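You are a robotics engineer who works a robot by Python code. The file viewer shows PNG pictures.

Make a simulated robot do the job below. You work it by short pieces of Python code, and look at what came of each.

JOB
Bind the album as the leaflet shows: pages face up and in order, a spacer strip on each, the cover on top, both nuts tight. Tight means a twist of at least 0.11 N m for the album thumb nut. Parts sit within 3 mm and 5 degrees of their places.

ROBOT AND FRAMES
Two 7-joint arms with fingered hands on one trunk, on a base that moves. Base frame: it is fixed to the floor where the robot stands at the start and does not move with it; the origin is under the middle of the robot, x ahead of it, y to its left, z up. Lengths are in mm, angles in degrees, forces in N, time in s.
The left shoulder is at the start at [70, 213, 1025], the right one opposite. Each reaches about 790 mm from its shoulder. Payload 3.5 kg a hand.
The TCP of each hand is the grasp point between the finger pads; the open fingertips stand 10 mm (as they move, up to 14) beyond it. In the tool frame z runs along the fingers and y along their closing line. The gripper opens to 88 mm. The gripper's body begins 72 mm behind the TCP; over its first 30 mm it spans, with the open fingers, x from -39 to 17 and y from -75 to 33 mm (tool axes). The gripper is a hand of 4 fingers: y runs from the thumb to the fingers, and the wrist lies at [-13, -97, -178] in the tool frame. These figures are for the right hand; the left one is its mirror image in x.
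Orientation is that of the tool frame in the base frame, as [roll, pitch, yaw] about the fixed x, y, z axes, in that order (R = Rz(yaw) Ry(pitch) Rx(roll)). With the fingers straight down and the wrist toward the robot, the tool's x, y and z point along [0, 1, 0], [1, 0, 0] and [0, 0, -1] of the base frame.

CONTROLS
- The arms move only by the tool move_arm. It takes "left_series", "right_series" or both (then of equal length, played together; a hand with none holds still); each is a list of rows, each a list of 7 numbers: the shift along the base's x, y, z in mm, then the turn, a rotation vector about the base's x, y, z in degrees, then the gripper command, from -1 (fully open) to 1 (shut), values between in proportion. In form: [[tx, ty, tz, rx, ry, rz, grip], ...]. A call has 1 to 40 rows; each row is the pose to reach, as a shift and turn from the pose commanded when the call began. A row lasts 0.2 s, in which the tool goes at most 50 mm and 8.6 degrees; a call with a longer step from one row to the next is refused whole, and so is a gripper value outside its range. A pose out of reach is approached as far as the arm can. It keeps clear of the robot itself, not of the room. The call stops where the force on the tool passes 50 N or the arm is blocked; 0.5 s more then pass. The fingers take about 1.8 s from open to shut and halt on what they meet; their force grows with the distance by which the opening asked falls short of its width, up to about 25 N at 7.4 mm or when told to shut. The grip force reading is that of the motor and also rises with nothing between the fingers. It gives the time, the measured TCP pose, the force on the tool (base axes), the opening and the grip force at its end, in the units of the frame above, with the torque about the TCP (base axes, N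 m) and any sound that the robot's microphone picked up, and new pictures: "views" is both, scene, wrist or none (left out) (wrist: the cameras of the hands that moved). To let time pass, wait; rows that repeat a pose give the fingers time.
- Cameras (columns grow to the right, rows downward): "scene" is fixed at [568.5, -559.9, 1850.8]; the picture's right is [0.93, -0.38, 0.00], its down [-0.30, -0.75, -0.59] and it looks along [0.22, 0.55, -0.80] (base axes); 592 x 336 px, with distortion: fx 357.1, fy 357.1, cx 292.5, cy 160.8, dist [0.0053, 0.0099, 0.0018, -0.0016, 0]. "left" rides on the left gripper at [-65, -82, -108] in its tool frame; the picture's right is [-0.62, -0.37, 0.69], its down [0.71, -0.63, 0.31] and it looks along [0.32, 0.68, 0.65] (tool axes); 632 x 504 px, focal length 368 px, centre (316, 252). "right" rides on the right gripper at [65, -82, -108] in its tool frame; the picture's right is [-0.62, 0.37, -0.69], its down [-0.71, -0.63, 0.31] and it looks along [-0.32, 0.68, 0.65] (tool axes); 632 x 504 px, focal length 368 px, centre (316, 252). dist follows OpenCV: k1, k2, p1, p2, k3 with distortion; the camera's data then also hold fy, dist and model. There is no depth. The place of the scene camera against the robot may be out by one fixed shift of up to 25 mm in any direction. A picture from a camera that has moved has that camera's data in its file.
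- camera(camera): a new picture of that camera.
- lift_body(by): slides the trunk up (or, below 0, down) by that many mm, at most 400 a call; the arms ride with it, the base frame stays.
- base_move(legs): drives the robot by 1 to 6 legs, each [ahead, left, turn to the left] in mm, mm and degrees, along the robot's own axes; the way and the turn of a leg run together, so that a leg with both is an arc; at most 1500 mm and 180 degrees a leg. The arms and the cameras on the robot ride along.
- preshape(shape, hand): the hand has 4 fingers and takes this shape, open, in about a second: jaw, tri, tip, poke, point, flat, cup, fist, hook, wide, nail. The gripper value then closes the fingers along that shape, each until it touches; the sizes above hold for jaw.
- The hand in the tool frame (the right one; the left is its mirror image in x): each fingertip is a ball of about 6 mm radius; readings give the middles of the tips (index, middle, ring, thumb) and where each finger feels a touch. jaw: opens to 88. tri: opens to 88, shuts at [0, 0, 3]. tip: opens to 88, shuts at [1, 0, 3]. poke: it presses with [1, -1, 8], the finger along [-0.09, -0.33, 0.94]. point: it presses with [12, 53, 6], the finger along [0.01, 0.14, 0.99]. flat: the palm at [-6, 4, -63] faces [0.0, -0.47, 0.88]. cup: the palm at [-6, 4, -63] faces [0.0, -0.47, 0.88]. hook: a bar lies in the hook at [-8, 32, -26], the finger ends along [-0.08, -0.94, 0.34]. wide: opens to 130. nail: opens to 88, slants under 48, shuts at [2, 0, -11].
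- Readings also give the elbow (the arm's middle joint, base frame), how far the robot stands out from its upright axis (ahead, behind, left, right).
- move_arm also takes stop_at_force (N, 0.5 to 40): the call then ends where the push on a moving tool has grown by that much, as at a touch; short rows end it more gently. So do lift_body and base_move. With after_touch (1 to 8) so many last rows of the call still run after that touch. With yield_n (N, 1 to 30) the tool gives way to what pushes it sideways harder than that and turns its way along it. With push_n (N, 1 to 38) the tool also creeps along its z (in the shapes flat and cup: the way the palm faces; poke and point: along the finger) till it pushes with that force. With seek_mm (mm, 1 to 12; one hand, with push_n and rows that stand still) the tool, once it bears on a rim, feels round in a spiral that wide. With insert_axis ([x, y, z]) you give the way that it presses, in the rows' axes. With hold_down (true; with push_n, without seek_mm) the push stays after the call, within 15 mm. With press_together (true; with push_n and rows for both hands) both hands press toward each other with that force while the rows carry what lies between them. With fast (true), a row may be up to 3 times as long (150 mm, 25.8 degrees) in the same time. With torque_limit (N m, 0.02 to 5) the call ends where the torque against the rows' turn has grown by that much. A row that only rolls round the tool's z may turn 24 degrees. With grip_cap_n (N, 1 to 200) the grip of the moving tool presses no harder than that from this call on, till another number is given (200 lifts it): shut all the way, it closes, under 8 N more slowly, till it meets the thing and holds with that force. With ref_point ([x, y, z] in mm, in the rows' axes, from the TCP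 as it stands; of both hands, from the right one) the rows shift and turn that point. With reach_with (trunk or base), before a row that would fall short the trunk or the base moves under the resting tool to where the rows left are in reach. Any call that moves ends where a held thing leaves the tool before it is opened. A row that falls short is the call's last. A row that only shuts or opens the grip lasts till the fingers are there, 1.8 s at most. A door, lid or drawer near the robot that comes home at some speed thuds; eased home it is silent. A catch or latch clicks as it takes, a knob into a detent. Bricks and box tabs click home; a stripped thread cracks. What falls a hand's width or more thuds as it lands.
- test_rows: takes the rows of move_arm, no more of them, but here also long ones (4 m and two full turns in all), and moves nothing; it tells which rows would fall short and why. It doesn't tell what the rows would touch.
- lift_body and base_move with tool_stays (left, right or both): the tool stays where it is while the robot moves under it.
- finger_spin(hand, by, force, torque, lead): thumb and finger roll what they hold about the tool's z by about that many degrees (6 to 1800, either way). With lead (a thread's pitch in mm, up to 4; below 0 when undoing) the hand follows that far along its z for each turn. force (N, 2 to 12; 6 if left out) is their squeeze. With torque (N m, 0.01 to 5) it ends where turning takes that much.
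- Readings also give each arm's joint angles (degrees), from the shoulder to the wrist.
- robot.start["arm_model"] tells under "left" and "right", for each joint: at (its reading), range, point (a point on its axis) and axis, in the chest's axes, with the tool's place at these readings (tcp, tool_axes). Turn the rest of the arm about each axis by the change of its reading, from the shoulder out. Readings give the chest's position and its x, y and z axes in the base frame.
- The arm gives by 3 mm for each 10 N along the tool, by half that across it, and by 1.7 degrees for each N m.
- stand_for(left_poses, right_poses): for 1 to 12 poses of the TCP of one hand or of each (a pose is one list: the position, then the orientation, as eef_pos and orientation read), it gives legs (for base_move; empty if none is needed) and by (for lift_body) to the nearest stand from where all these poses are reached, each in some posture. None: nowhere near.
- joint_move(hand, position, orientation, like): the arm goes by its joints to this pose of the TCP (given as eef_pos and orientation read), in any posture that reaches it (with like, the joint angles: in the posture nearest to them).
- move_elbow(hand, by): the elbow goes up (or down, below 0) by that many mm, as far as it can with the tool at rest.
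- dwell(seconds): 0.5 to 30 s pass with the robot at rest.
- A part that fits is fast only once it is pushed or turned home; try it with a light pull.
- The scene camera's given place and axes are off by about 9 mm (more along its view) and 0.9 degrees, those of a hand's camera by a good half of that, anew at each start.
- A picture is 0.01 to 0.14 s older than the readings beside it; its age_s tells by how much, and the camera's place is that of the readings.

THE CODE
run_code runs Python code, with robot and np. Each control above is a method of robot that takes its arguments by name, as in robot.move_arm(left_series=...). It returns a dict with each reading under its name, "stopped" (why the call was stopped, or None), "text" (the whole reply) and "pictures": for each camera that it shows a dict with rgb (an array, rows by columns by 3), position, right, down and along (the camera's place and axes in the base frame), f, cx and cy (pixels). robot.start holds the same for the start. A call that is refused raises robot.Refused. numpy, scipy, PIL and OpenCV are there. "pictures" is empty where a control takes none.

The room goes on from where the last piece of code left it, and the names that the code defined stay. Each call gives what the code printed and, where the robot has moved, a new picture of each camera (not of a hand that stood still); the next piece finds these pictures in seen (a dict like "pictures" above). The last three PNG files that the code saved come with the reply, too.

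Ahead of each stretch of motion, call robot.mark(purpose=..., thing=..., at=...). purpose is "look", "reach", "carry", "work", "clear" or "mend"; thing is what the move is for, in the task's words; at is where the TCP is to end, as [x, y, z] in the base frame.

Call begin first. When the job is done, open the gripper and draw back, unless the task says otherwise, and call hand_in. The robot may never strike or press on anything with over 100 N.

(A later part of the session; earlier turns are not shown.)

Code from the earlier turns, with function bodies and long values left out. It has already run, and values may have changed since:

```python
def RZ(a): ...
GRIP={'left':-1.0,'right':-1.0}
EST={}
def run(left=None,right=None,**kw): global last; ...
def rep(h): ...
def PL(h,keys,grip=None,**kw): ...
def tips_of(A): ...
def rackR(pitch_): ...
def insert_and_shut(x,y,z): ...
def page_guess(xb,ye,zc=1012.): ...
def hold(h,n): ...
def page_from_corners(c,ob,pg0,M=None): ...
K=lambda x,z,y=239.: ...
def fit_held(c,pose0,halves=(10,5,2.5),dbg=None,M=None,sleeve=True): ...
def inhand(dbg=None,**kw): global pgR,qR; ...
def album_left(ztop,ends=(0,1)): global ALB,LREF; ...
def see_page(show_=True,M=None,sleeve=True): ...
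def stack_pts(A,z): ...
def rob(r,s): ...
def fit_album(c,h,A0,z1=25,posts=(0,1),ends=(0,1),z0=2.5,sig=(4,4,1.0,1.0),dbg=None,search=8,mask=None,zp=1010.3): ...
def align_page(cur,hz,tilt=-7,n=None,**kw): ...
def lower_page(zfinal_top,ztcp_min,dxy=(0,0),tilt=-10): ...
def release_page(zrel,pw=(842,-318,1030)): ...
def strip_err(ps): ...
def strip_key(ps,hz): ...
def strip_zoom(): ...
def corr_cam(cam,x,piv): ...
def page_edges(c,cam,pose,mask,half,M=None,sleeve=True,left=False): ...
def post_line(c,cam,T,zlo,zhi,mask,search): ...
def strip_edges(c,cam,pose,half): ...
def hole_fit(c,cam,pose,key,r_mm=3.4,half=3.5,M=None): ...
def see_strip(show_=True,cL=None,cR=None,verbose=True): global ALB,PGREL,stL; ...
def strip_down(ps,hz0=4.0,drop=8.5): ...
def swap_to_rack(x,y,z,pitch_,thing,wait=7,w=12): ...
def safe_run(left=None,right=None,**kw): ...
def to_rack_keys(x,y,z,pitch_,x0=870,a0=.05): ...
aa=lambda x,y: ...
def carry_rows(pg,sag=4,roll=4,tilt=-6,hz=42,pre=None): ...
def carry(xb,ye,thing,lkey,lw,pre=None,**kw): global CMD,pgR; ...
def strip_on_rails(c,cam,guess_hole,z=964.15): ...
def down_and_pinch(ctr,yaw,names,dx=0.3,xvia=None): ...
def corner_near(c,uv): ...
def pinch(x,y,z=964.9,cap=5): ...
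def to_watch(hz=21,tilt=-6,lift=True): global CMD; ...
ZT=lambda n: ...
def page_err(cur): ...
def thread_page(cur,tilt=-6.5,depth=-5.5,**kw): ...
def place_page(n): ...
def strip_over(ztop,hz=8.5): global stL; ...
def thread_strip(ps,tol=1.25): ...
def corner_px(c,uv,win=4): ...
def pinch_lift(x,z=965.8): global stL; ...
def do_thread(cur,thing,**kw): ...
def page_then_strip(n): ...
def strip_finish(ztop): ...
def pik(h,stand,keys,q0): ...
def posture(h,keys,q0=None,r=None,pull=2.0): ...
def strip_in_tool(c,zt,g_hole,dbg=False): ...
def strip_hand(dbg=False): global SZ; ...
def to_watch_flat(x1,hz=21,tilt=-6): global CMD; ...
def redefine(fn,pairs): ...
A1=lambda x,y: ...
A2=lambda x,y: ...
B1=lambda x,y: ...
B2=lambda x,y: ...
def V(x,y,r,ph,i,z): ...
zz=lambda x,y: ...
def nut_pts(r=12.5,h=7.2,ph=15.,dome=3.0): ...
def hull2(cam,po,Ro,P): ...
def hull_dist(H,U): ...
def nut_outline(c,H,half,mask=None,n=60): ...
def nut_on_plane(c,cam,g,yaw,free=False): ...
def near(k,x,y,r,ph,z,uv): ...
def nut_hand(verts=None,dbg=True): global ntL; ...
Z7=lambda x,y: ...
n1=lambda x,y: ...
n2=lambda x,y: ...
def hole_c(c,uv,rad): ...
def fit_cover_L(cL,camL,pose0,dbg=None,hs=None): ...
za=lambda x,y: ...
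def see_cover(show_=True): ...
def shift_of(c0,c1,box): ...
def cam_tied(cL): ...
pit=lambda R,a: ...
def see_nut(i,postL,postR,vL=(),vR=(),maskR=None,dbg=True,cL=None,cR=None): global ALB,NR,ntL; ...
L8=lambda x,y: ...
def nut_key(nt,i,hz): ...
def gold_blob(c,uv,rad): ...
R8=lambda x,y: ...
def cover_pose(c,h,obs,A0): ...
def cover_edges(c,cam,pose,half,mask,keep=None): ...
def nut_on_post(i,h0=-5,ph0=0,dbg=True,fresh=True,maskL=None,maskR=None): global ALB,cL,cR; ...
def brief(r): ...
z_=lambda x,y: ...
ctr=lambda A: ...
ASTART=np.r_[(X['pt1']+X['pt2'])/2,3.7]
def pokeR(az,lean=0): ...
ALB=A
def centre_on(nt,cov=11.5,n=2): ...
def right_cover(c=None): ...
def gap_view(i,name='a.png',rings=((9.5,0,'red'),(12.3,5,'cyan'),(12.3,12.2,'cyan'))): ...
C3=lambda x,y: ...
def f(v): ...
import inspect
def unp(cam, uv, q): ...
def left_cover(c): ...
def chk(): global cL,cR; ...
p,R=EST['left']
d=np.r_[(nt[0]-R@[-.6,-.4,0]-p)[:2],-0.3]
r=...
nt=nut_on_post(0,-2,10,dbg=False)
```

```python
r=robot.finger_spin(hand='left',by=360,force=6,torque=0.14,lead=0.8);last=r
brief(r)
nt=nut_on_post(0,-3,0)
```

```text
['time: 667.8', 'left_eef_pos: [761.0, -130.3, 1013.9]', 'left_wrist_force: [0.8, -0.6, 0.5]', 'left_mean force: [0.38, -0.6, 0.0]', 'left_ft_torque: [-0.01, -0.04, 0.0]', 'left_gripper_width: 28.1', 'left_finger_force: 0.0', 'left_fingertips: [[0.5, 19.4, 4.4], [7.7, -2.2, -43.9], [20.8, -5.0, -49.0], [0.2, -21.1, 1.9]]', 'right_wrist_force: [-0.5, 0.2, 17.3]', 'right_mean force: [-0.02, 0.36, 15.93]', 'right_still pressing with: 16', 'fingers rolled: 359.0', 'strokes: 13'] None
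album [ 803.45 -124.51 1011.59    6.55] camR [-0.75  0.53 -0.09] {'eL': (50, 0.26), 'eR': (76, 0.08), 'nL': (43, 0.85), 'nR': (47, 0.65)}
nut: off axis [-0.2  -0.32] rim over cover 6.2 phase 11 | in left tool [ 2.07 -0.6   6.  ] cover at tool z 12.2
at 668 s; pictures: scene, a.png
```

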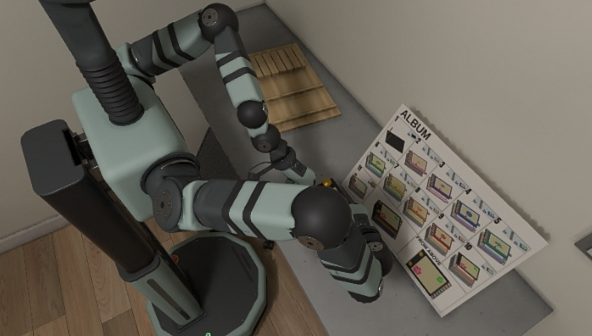

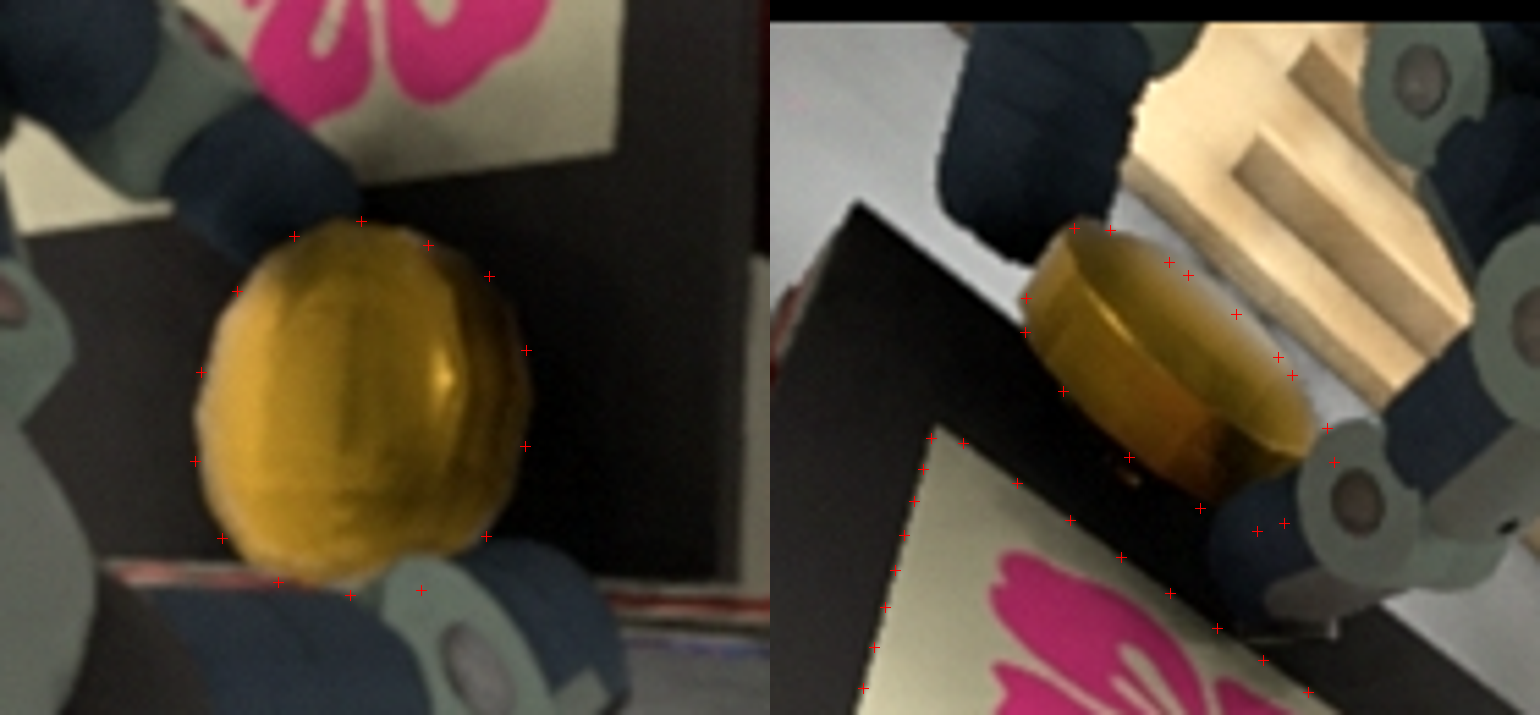

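```python
def recentre(nt,r,dz=0.,x=-.2):
    p,R=EST['left'];d=np.r_[(nt[0]-R@[x,-.4,0]-p)[:2],dz];print(d)
    return safe_run(left=[[float(d[0]),float(d[1]),float(d[2]),0,0,0,float(np.clip(1-2*r['left_gripper_width']/88,-1,1))]])
r=recentre(nt,r,0.9)
nt=nut_on_post(0,-3,10,dbg=False)
```

```text
[1.45 1.76 0.9 ]
left t=668.5 est [ 764.09 -129.43 1015.37] innov [ 1.54  0.95 -1.25] stopped=None F[-0.2, -0.5, 0.0] T[0.02, -0.01, 0.0] w=28.6 f=0.1
   q [118.5, -16.2, 71.1, 101.6, 42.0, 12.2, -24.9]
album [ 803.74 -123.85 1010.28    6.57] camR [-0.44  1.28 -1.36] {'eL': (49, 0.23), 'eR': (76, 0.09), 'nL': (49, 0.46), 'nR': (54, 0.65)}
nut: off axis [-0.33 -0.78] rim over cover 6.4 phase 22 | in left tool [-1.53 -1.3   6.42] cover at tool z 12.8
at 668 s; pictures: scene
```

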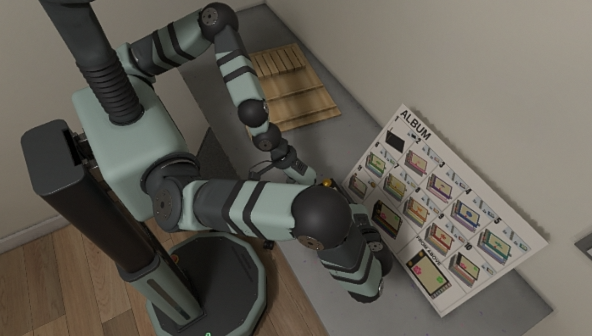

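```python
r=robot.finger_spin(hand='left',by=360,force=6,torque=0.14,lead=0.8);last=r
brief(r)
nt=nut_on_post(0,-3.7,0)
```

```text
['time: 697.8', 'left_eef_pos: [763.9, -128.6, 1014.6]', 'left_wrist_force: [-1.2, -0.5, -0.3]', 'left_mean force: [1.06, -0.06, 0.04]', 'left_ft_torque: [0.02, 0.02, -0.02]', 'left_gripper_width: 31.8', 'left_finger_force: 0.1', 'left_fingertips: [[-1.2, 18.9, 3.5], [7.5, -2.1, -42.6], [21.6, -5.0, -49.4], [0.6, -21.5, 2.1]]', 'right_wrist_force: [-2.6, -3.7, 15.9]', 'right_mean force: [-0.12, 0.34, 16.15]', 'right_still pressing with: 16', 'fingers rolled: 368.0', 'strokes: 13'] None
album [ 812.5  -120.03 1011.11    2.47] camR [ 0.37 -0.12  0.62] {'eL': (49, 0.2), 'eR': (76, 0.11), 'nL': (41, 0.41), 'nR': (37, 0.9)}
nut: off axis [ 1.2  -1.12] rim over cover 5.5 phase 17 | in left tool [11.55  1.28  8.65] cover at tool z 14.2
at 698 s; pictures: scene, left, a.png
```

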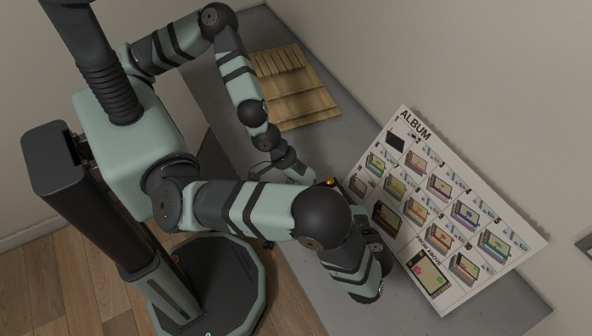

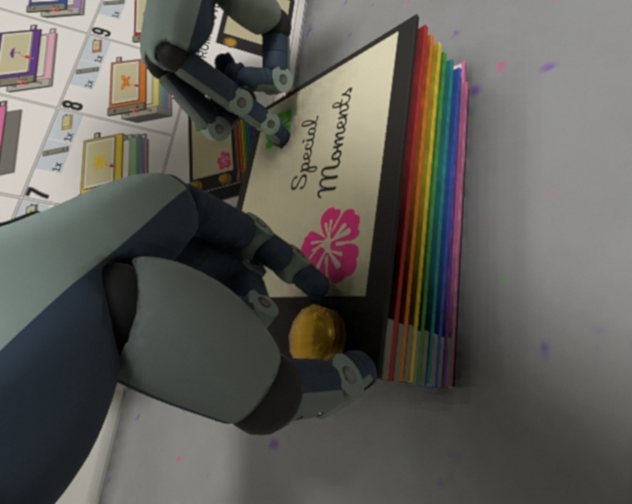

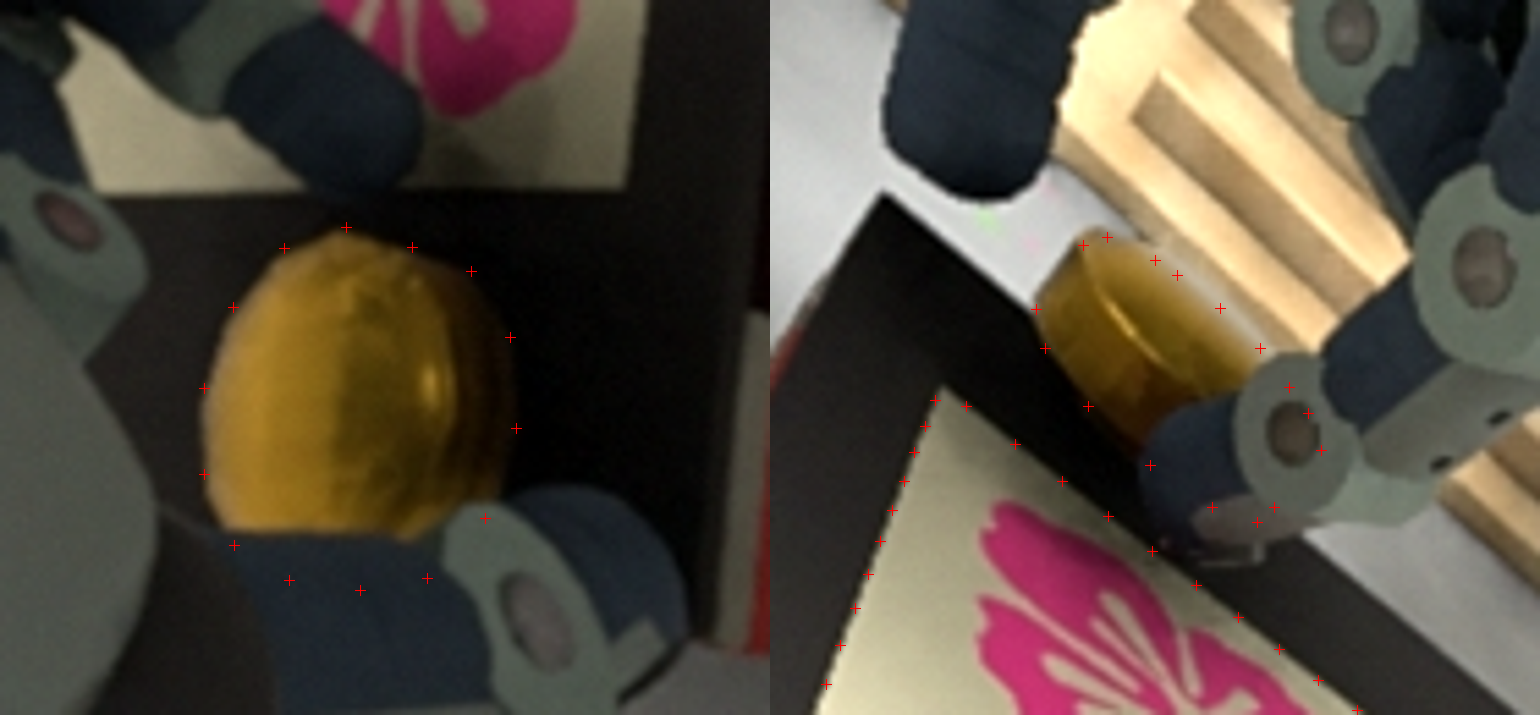

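```python
print('album centre from start',ctr(ALB)-ctr(ASTART),ALB[3]-ASTART[3])
p,R=EST['left'];q=tips_of(ALB)[0];q[:2]=(q[:2]+nt[0][:2])/2
d=np.r_[(q-R@[-.2,-.6,0]-p)[:2],-0.6];g=1-2*36/88;print(d,g)
rows=[[float(d[0]*s),float(d[1]*s),float(d[2]*s),0,0,0,g] for s in (.15,.6,1.)]
r=safe_run(left=rows)
nt=nut_on_post(0,-3.7,15)
```

```text
album centre from start [-4.58 12.1   1.05] -1.2323779457535684
[ 9.02  7.58 -0.6 ] 0.18181818181818177
left t=698.9 est [ 773.7  -122.53 1015.43] innov [-0.05  0.66 -0.62] stopped=None F[-0.2, -0.4, 0.3] T[-0.01, -0.02, 0.0] w=36.1 f=0.0
   q [118.3, -14.9, 70.2, 101.3, 41.0, 11.6, -26.4]
album [ 811.92 -118.69 1010.94    2.86] camR [ 0.32 -0.05 -0.53] {'eL': (48, 0.22), 'eR': (76, 0.1), 'nL': (60, 0.65), 'nR': (57, 0.78)}
nut: off axis [ 0.72 -0.88] rim over cover 5.4 phase 20 | in left tool [ 0.01 -1.18  7.88] cover at tool z 13.3
at 699 s; pictures: scene, left, a.png
```

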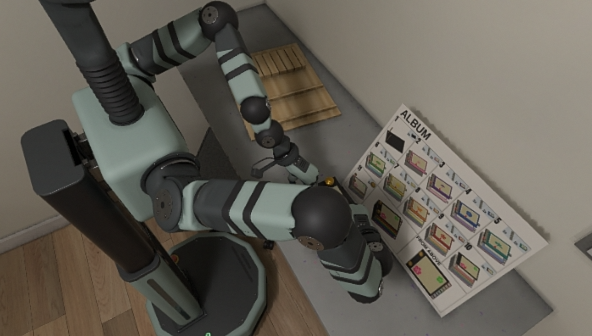

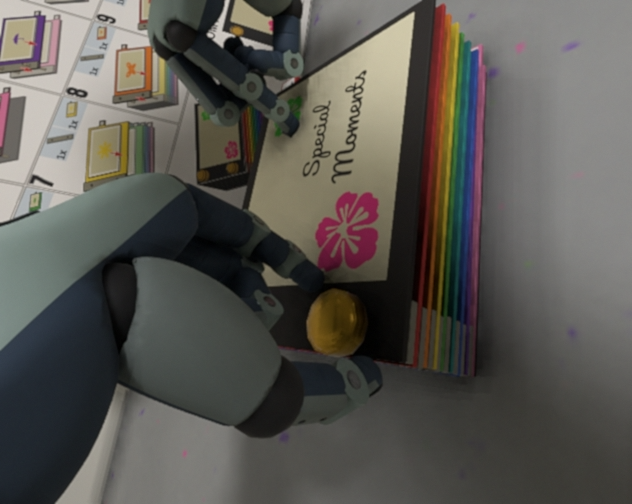

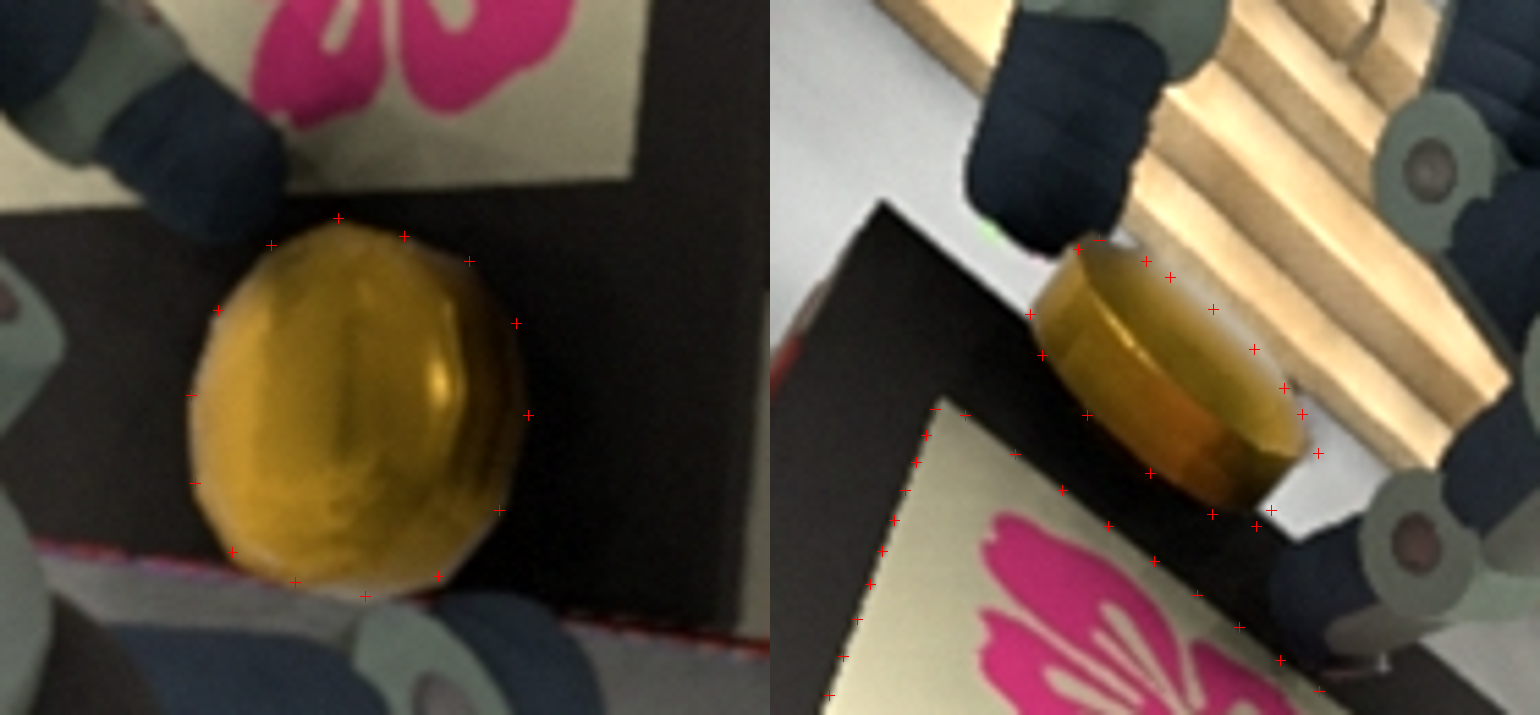

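```python
r=run(left=[[0,0,0,0,0,0,1]],grip_cap_n=9);rep('left');print(r['left_fingertips'])
nt=nut_on_post(0,-3.7,20,dbg=False)
p,R=EST['left'];ref=[float(x) for x in np.r_[(nt[0]-p)[:2],0]];print(ref)
rowsT=[[0,0,0,0,0,-2.5*k,1] for k in range(1,19)]
print(robot.test_rows(left_series=rowsT)['text'][:200])
```

```text
left t=700.6 est [ 773.51 -122.37 1015.02] innov [-0.38  0.16 -0.49] stopped=None F[0.1, -0.6, 0.0] T[-0.03, 0.02, -0.02] w=17.9 f=8.7
   touch [[-0.7, 10.7, 3.1], None, None, [0.6, -13.0, 1.8]]
[[-1.2, 9.3, 1.8], [6.6, -3.3, -44.5], [21.5, -6.8, -51.0], [1.1, -14.0, 1.5]]
album [ 812.32 -118.63 1010.34    2.75] camR [ 0.81 -0.41 -1.37] {'eL': (49, 0.33), 'eR': (76, 0.09), 'nL': (33, 0.62), 'nR': (41, 0.78)}
nut: off axis [ 1.15 -0.15] rim over cover 4.9 phase 13 | in left tool [ 1.74 -1.06  8.79] cover at tool z 13.6
[0.45452443895987926, 1.9595232848414668, 0.0]
every row is in reach
left fingertips at the last pose, as now bent (base frame): [[771.0, -131.0, 1012.0], [779.0, -117.0, 1059.0], [793.0, -114.0, 1065.0], [773.0, -107.0, 1012.0]]
at 701 s; pictures: scene, left
```

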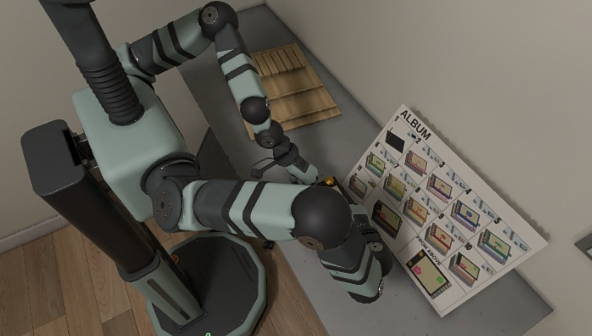

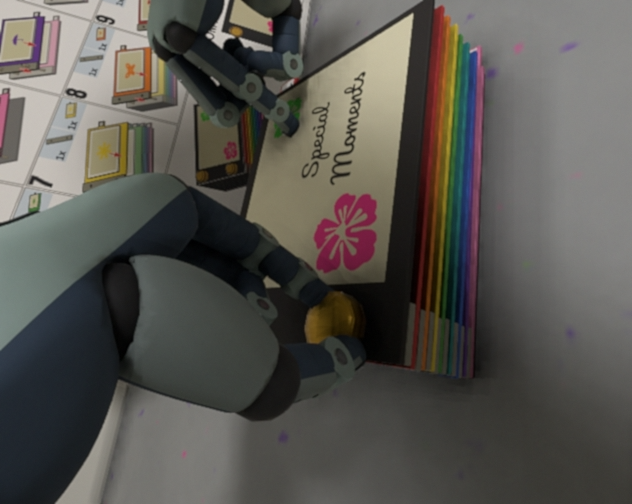

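```python
robot.mark(purpose='work',thing='tighten the second thumb nut',at=[float(x) for x in EST['left'][0]])
ref=[float(x) for x in np.r_[(R@[.4,-1.1,0])[:2],0]]
r=robot.move_arm(left_series=rowsT,torque_limit=0.15,ref_point=ref);last=r
brief(r);print(r['left_orientation'])
nt=nut_on_post(0,-3.9,15)
```

```text
['time: 706.2', 'left_eef_pos: [769.1, -122.2, 1015.0]', 'left_wrist_force: [-4.3, -2.4, 4.7]', 'left_ft_torque: [-0.06, -0.04, 0.02]', 'left_gripper_width: 13.0', 'left_finger_force: 9.3', 'left_fingertips: [[-2.3, 0.8, -0.3], [6.6, -0.6, -49.1], [21.2, -4.2, -55.3], [-2.2, -6.2, 0.1]]', 'right_wrist_force: [0.9, -1.7, 17.3]', 'right_still pressing with: 16', "left joints allow a turn about the tool's z of: [40.0, -50.0]", 'stopped in row 17 (left hand): the torque grew by the amount asked; the commanded pose is now the measured one'] stopped in row 17 (left hand): the torque grew by the amount asked; the commanded pose is now the measured one
[180.0, 0.3, 5.2]
album [ 823.2  -115.4  1012.43   -2.  ] camR [-1.59 -4.79  1.55] {'eL': (16, 0.25), 'eR': (55, 0.05), 'nL': (22, 1.3), 'nR': (48, 0.84)}
nut: off axis [ 0.73 -0.15] rim over cover 4.8 phase 14 | in left tool [15.39 -7.76  7.95] cover at tool z 12.7
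at 707 s; pictures: scene, left, a.png
```

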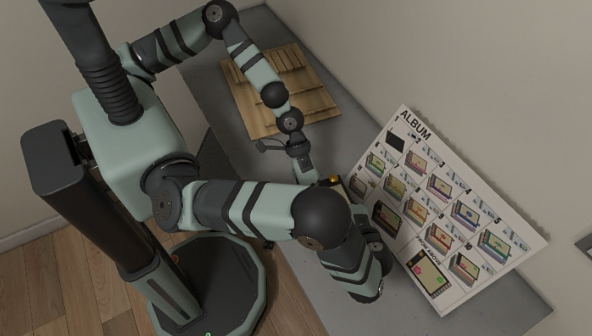

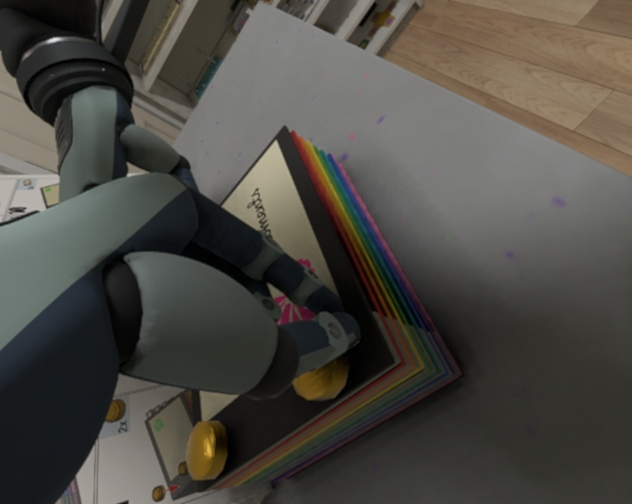

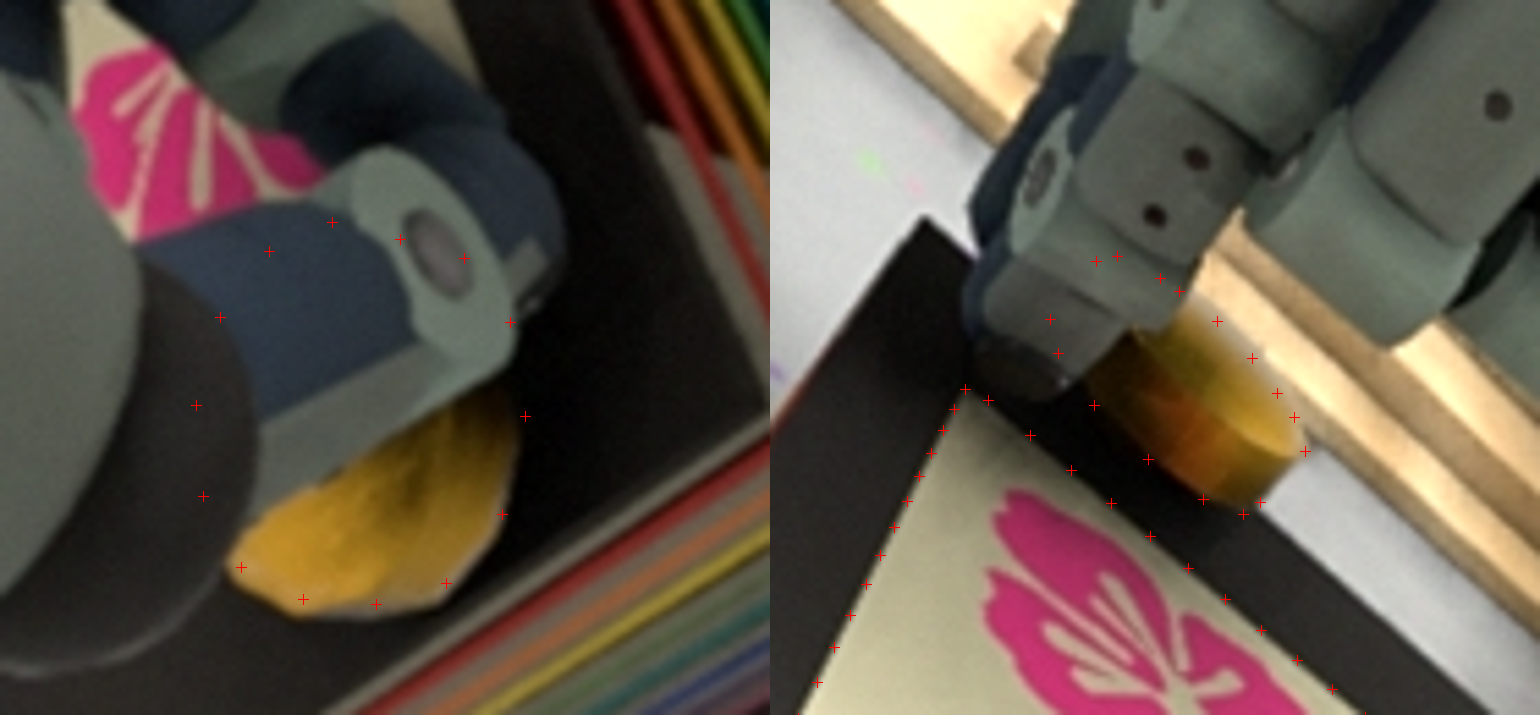

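```python
print('album centre from start',ctr(ALB)-ctr(ASTART),ALB[3]-ASTART[3])
def LY(y): return RZ(y)@np.diag([1.,-1,-1])
print(LY(45))
GRIP['left']=1
p,R=EST['left'];H1=tips_of(ALB)[0]
robot.mark(purpose='mend',thing='new grip on the second thumb nut',at=[float(x) for x in H1+[0,0,4]])
rows=PL('left',[(p+[-3,-1,9],R),(p+[0,2,20],LY(20)),(np.r_[H1[:2],1043],LY(62))],v=20)
print(len(rows),robot.test_rows(left_series=rows)['text'][:200])
```

```text
album centre from start [ 0.36 16.71  2.38] -5.695405046834178
[[ 0.71  0.71  0.  ]
 [ 0.71 -0.71  0.  ]
 [ 0.    0.   -1.  ]]
10 every row is in reach
left fingertips at the last pose, as now bent (base frame): [[792.0, -116.0, 1039.0], [786.0, -103.0, 1083.0], [790.0, -90.0, 1089.0], [780.0, -111.0, 1040.0]]
at 707 s; pictures: scene
```

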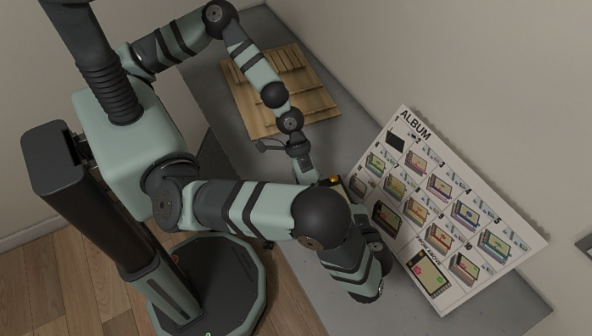

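```python
r=safe_run(left=rows)
r=robot.preshape(shape='tri',hand='left');last=r;GRIP['left']=-1;brief(r)
nt=nut_on_post(0,-3.9,15)
```

```text
left t=709.3 est [ 783.78 -113.66 1042.94] innov [ 2.22  1.4  -0.25] stopped=None F[0.1, 0.0, 0.7] T[0.0, 0.01, 0.0] w=0.0 f=9.5
   q [125.1, -18.3, 73.1, 100.0, 51.4, 9.0, -6.2]
['time: 711.1', 'left_eef_pos: [784.0, -110.9, 1043.3]', 'left_wrist_force: [0.6, 0.0, 0.6]', 'left_ft_torque: [0.0, -0.02, 0.03]', 'left_gripper_width: 78.2', 'left_finger_force: 0.0', 'left_fingertips: [[-6.0, 46.2, 3.0], [8.2, 41.7, 3.2], [21.3, -6.7, -49.8], [-0.2, -45.6, 2.5]]', 'right_wrist_force: [1.0, 2.8, 16.6]', 'right_still pressing with: 16'] None
album [ 825.75 -114.86 1009.48   -2.46] camR [ 1.68 -0.38 -0.76] {'eL': (62, 0.29), 'eR': (74, 0.16), 'nL': (58, 0.79), 'nR': (59, 1.52)}
nut: off axis [ 1.34 -0.83] rim over cover 5.5 phase 17 | in left tool [-0.04  1.41 36.77] cover at tool z 42.3
at 711 s; pictures: scene, left, a.png
```

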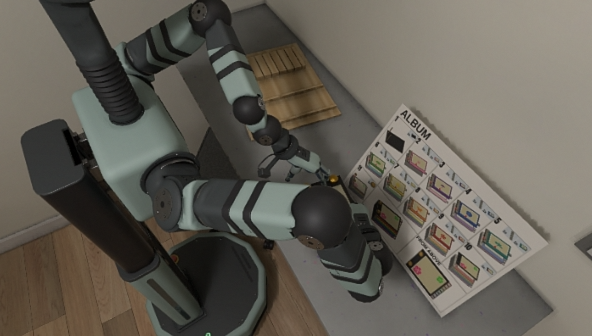

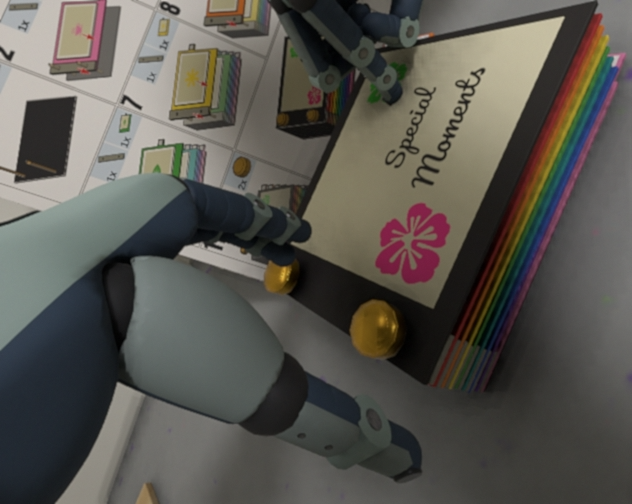

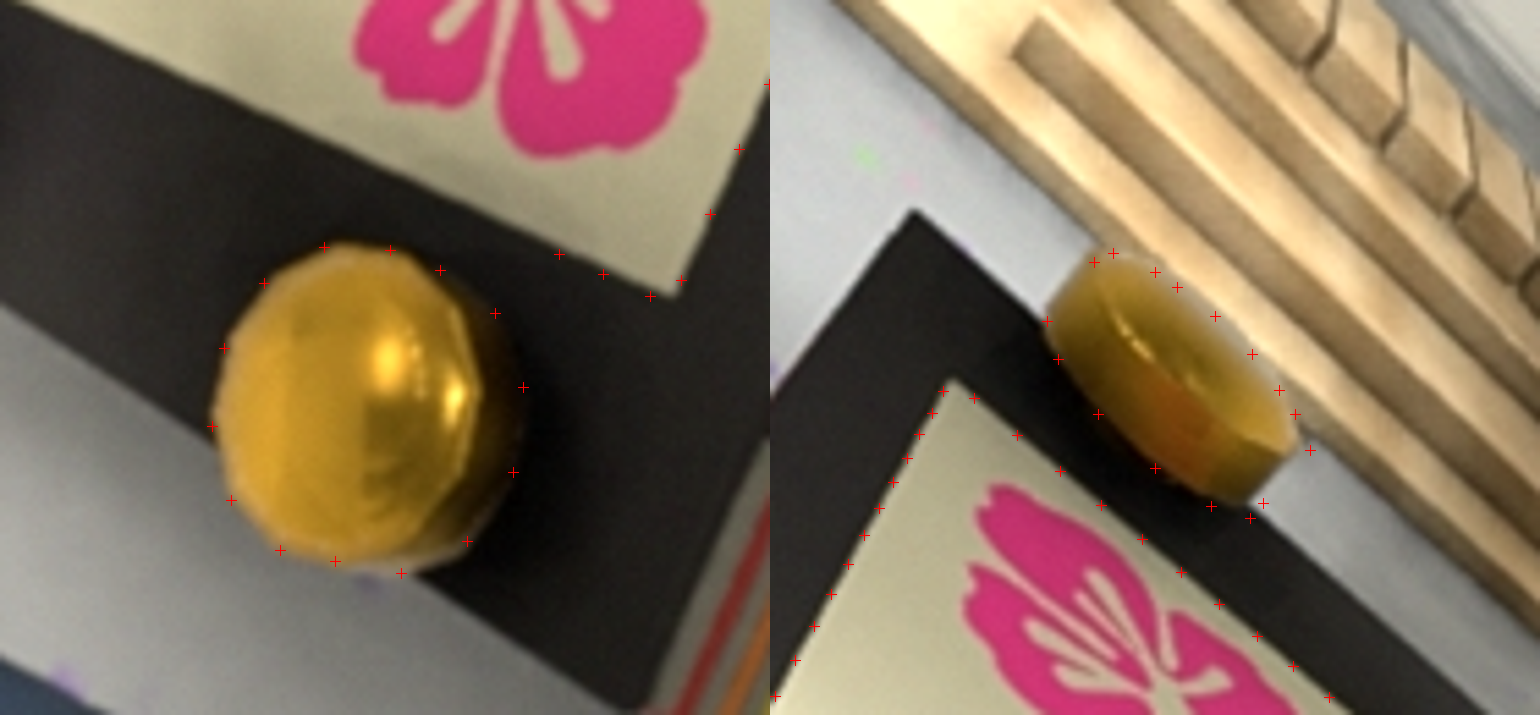

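```python
p,R=EST['left'];d=np.r_[(nt[0]-R@[.5,.3,0]-p)[:2],-(42.3-13.8)];g=1-2*38/88;print(d)
robot.mark(purpose='reach',thing='second thumb nut',at=[float(x) for x in p+d])
rows=[[float(d[0]*min(1,2*s)),float(d[1]*min(1,2*s)),float(d[2]*s),0,0,0,g] for s in (.1,.3,.55,.78,.93,1.)]
r=safe_run(left=rows);print(r['left_fingertips'])
nt=nut_on_post(0,-3.9,15)
```

```text
[  0.69  -1.05 -28.5 ]
left t=713.2 est [ 786.73 -114.17 1014.2 ] innov [0.42 0.37 0.46] stopped=None F[-0.8, 0.5, 0.3] T[-0.01, 0.01, 0.0] w=37.8 f=0.0
   q [119.1, -19.1, 71.8, 98.9, 52.4, 13.8, -8.3]
[[-6.9, 24.3, 4.4], [6.9, 24.5, 2.6], [21.0, -6.6, -45.9], [-0.1, -25.9, 1.8]]
album [ 826.11 -113.82 1010.53   -2.29] camR [1.01 0.53 0.08] {'eL': (34, 0.21), 'eR': (74, 0.16), 'nL': (59, 0.45), 'nR': (57, 1.2)}
nut: off axis [ 0.73 -1.6 ] rim over cover 5.7 phase 14 | in left tool [ 0.29 -0.34  8.16] cover at tool z 13.8
at 713 s; pictures: scene, left, a.png
```

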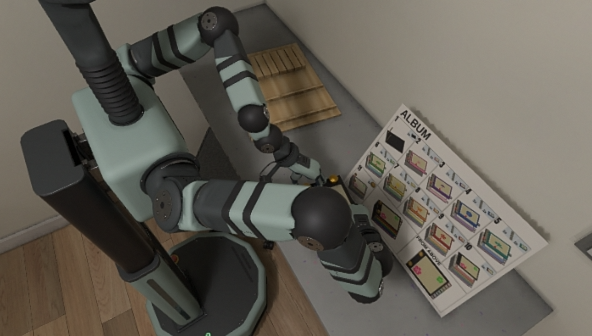

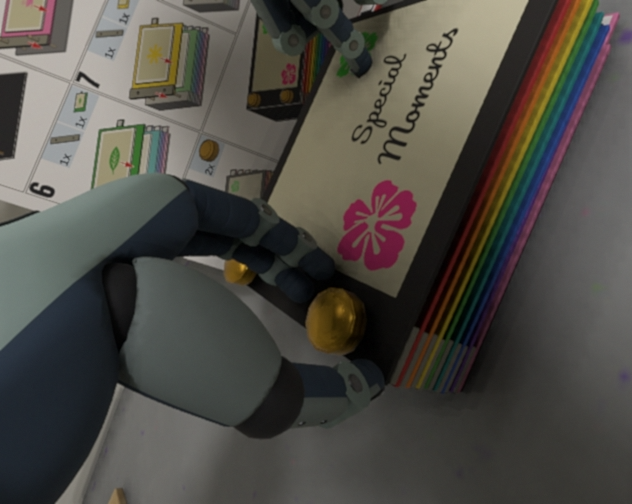

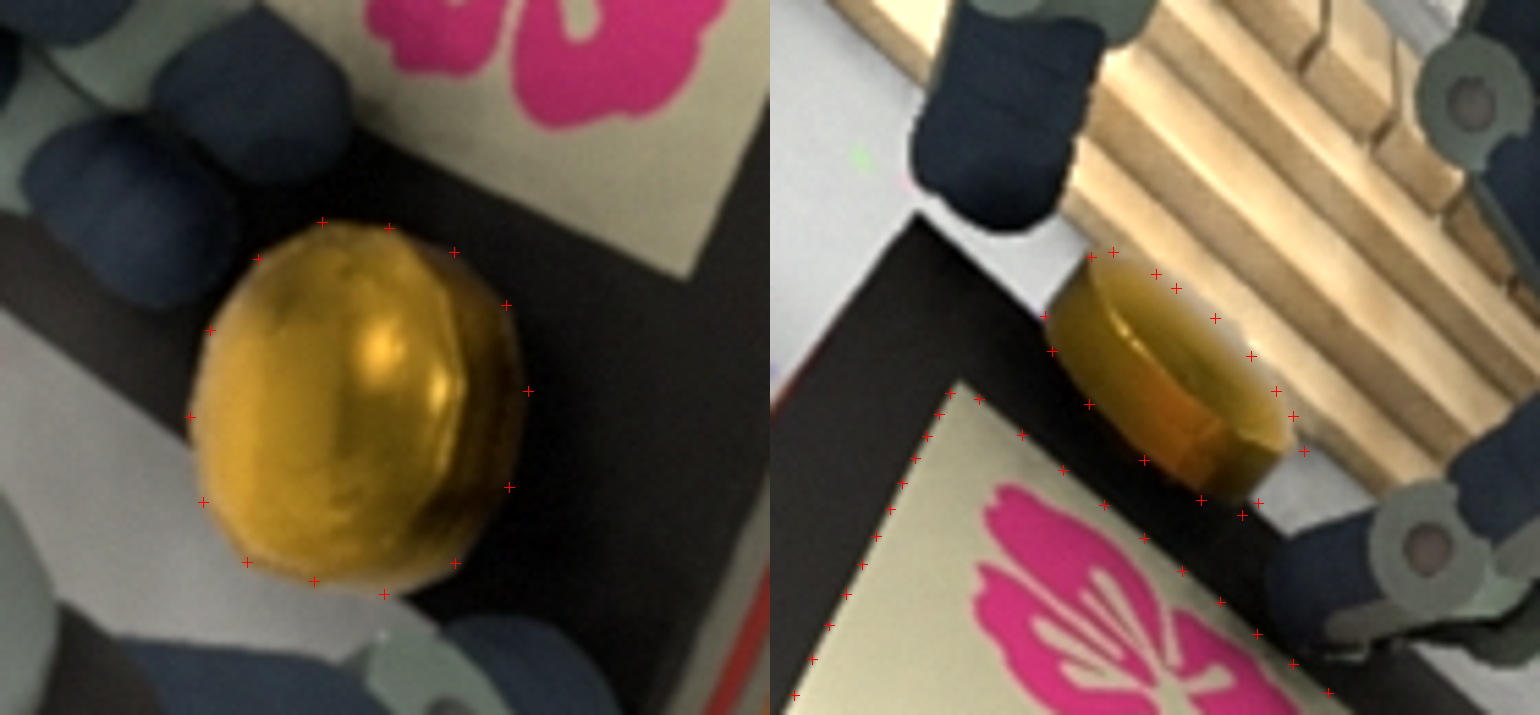

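```python
r=run(left=[[0,0,0,0,0,0,1]],grip_cap_n=14);rep('left');print(r['left_fingertips'])
nt=nut_on_post(0,-3.7,15)
```

```text
left t=714.5 est [ 787.07 -114.2  1015.09] innov [ 0.04  0.41 -0.71] stopped=None F[0.8, 0.3, -0.4] T[0.01, -0.02, -0.01] w=16.6 f=8.9
   touch [[-5.9, 9.6, 2.5], [5.4, 10.3, 3.0], None, [0.1, -12.0, 1.9]]
[[-8.5, 11.5, 2.0], [6.8, 11.9, 2.8], [20.7, -6.1, -46.7], [0.5, -16.1, 1.6]]
album [ 825.37 -113.57 1010.38   -1.99] camR [ 0.31  0.07 -0.47] {'eL': (34, 0.2), 'eR': (72, 0.09), 'nL': (26, 0.41), 'nR': (43, 0.88)}
nut: off axis [ 1.03 -0.86] rim over cover 4.8 phase 11 | in left tool [ 0.88 -1.37  8.74] cover at tool z 13.5
at 714 s; pictures: scene, left, a.png
```

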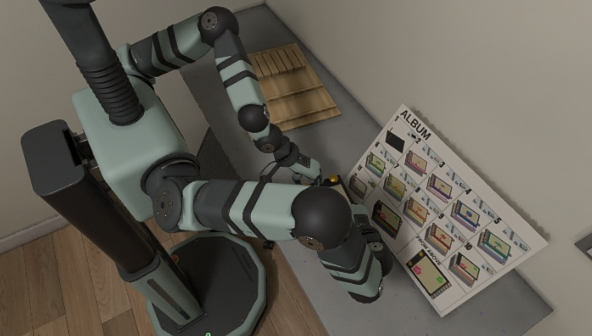

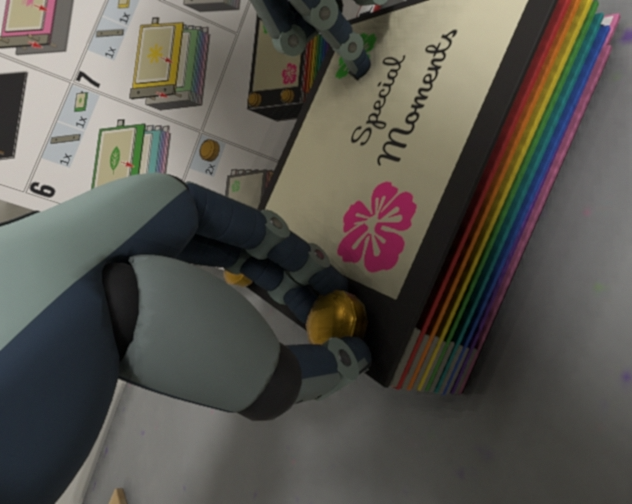

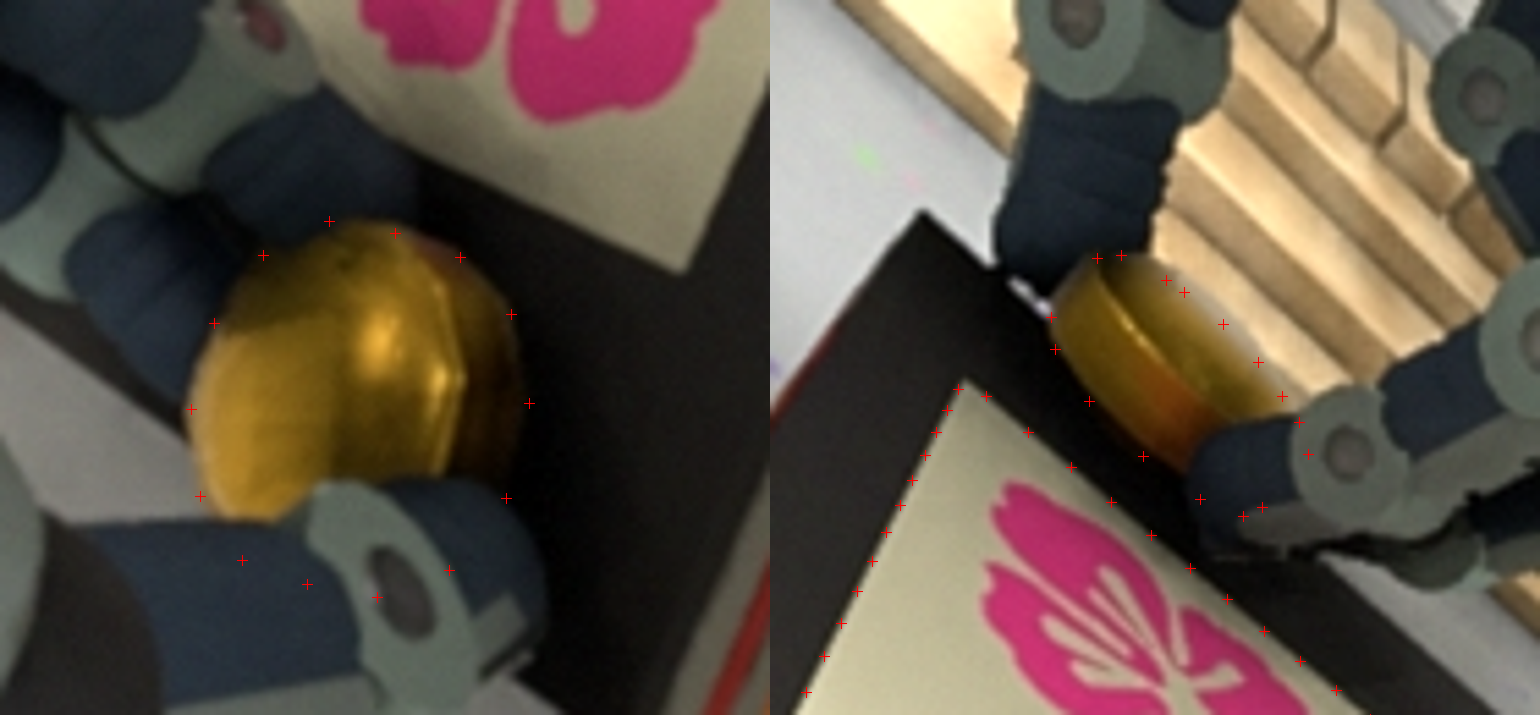

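```python
robot.mark(purpose='work',thing='tighten the second thumb nut',at=[float(x) for x in EST['left'][0]])
p,R=EST['left'];ref=[float(x) for x in np.r_[(R@[.2,-.6,0])[:2],0]]
rowsT=[[0,0,0,0,0,-2.5*k,1] for k in range(1,11)]+[[0,0,0,0,0,-25,1]]*2
r=robot.move_arm(left_series=rowsT,torque_limit=0.17,ref_point=ref);last=r
brief(r);print(r['left_orientation'],r['left_touch'])
nt=nut_on_post(0,-3.9,15)
```

```text
['time: 717.4', 'left_eef_pos: [785.9, -113.5, 1014.1]', 'left_wrist_force: [0.7, 1.3, 0.2]', 'left_mean force: [0.19, 0.72, -0.06]', 'left_ft_torque: [-0.02, 0.01, 0.08]', 'left_gripper_width: 6.1', 'left_finger_force: 14.3', 'left_fingertips: [[-9.3, 9.4, 4.2], [7.4, 5.5, 2.0], [21.1, -3.7, -55.6], [-4.0, -12.0, 1.3]]', 'left_touch: [[-8.9, 9.2, 4.1], [7.7, 7.8, 2.8], -, [-4.0, -12.3, 2.3]]', 'right_wrist_force: [-1.9, -1.9, 15.8]', 'right_mean force: [-0.38, -2.29, 17.11]', 'right_still pressing with: 16', "left joints allow a turn about the tool's z of: [80.0, -20.0]"] None
[179.8, 0.1, 37.2] [[-8.9, 9.2, 4.1], [7.7, 7.8, 2.8], None, [-4.0, -12.3, 2.3]]
album [ 824.06 -114.23 1011.01   -0.75] camR [ 1.49 -1.78  0.06] {'eL': (52, 0.13), 'eR': (71, 0.08), 'nL': (15, 0.64), 'nR': (12, 0.3)}
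nut: off axis [ 1.22 -0.72] rim over cover 4.8 phase 6 | in left tool [-0.42 -0.44  8.89] cover at tool z 13.7
at 717 s; pictures: scene, left, a.png
```

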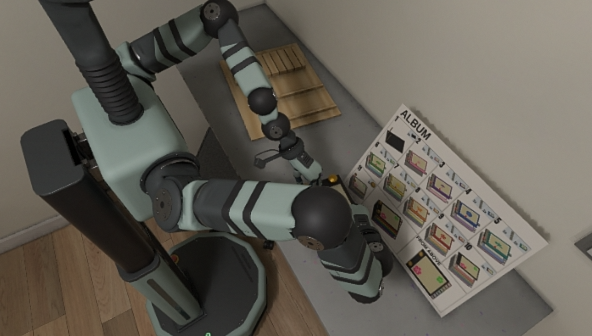

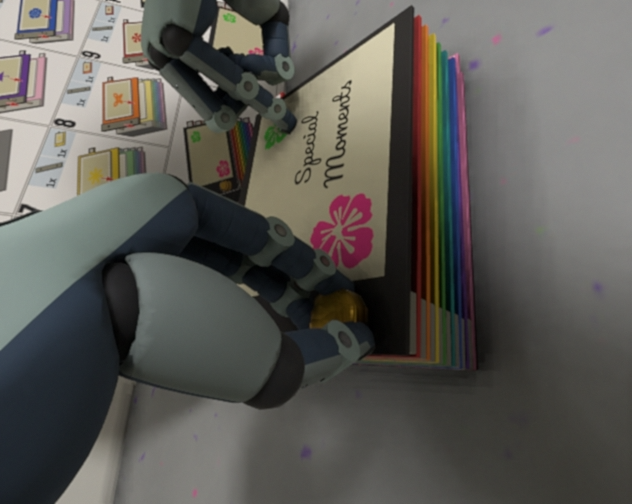

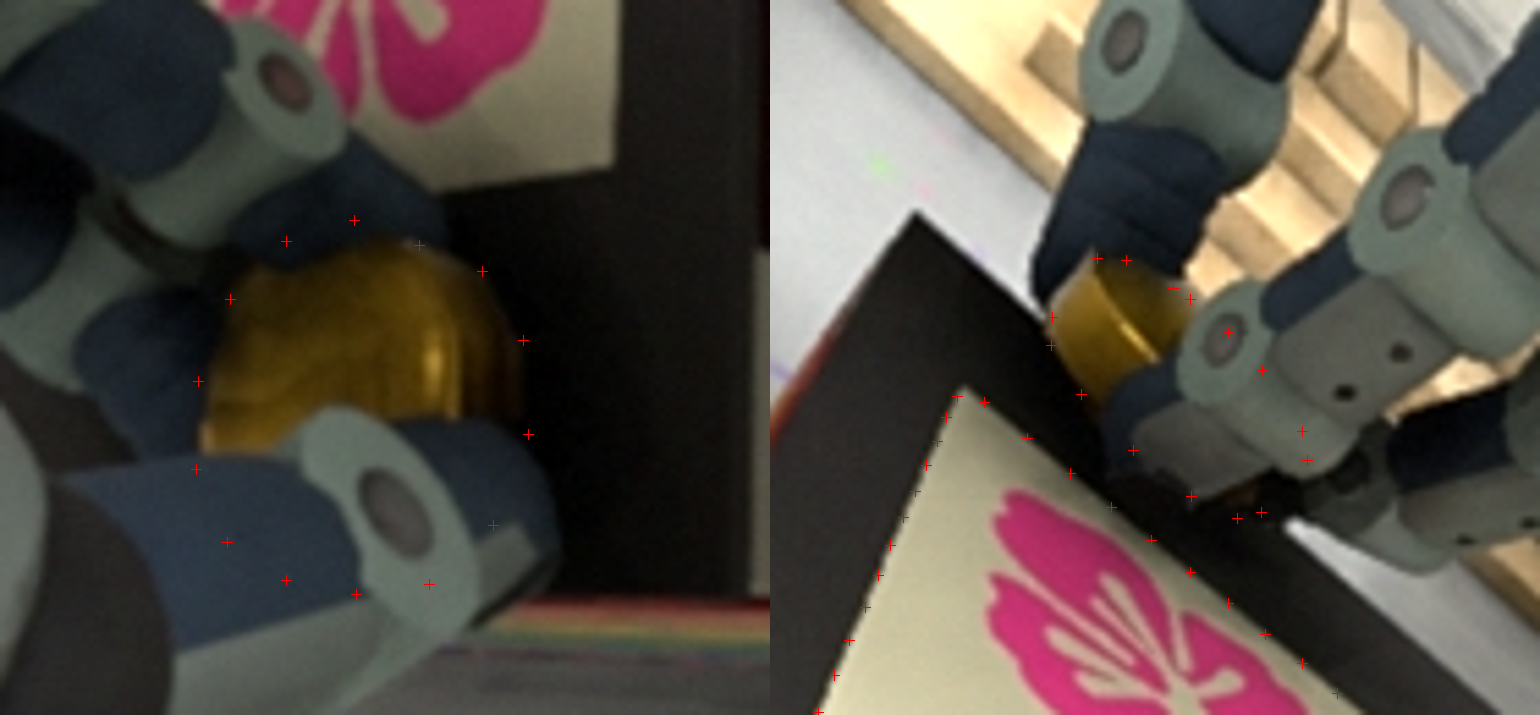

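```python
p,R=EST['left'];ref=[float(x) for x in np.r_[(R@[-.3,-.5,0])[:2],0]]
r=robot.move_arm(left_series=rowsT,torque_limit=0.09,ref_point=ref);last=r
brief(r);print(r['left_orientation'])
for k in range(3):
    q=robot.camera(camera='left');print(q.get('left_ft_torque'),q.get('left_wrist_force'))
nt=nut_on_post(0,-4.2,5)
```

```text
['time: 720.1', 'left_eef_pos: [785.7, -113.2, 1016.1]', 'left_wrist_force: [-2.9, 3.8, 5.8]', 'left_ft_torque: [0.02, -0.12, 0.03]', 'left_gripper_width: 3.0', 'left_finger_force: 13.3', 'left_fingertips: [[-6.0, 7.3, 4.0], [7.9, -2.7, -2.4], [21.1, -3.7, -55.6], [-10.1, -9.1, 2.0]]', 'left_touch: [[-6.8, 9.5, 2.5], [7.2, -2.6, 0.0], -, [-8.3, -10.0, 1.9]]', 'right_wrist_force: [0.7, 0.6, 15.2]', 'right_still pressing with: 16', "left joints allow a turn about the tool's z of: [60.0, -40.0]", 'stopped in row 9 (left hand): the torque grew by the amount asked; the commanded pose is now the measured one'] stopped in row 9 (left hand): the torque grew by the amount asked; the commanded pose is now the measured one
[179.5, 0.1, 17.1]
None None
None None
None None
album [ 823.03 -114.14 1012.35   -0.78] camR [-1.48  1.12  0.7 ] {'eL': (24, 0.58), 'eR': (74, 0.11), 'nL': (16, 0.89), 'nR': (21, 0.66)}
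nut: off axis [1.07 0.1 ] rim over cover 4.9 phase 17 | in left tool [-1.57 -1.97  7.89] cover at tool z 12.8
at 720 s; pictures: scene, left, a.png
```

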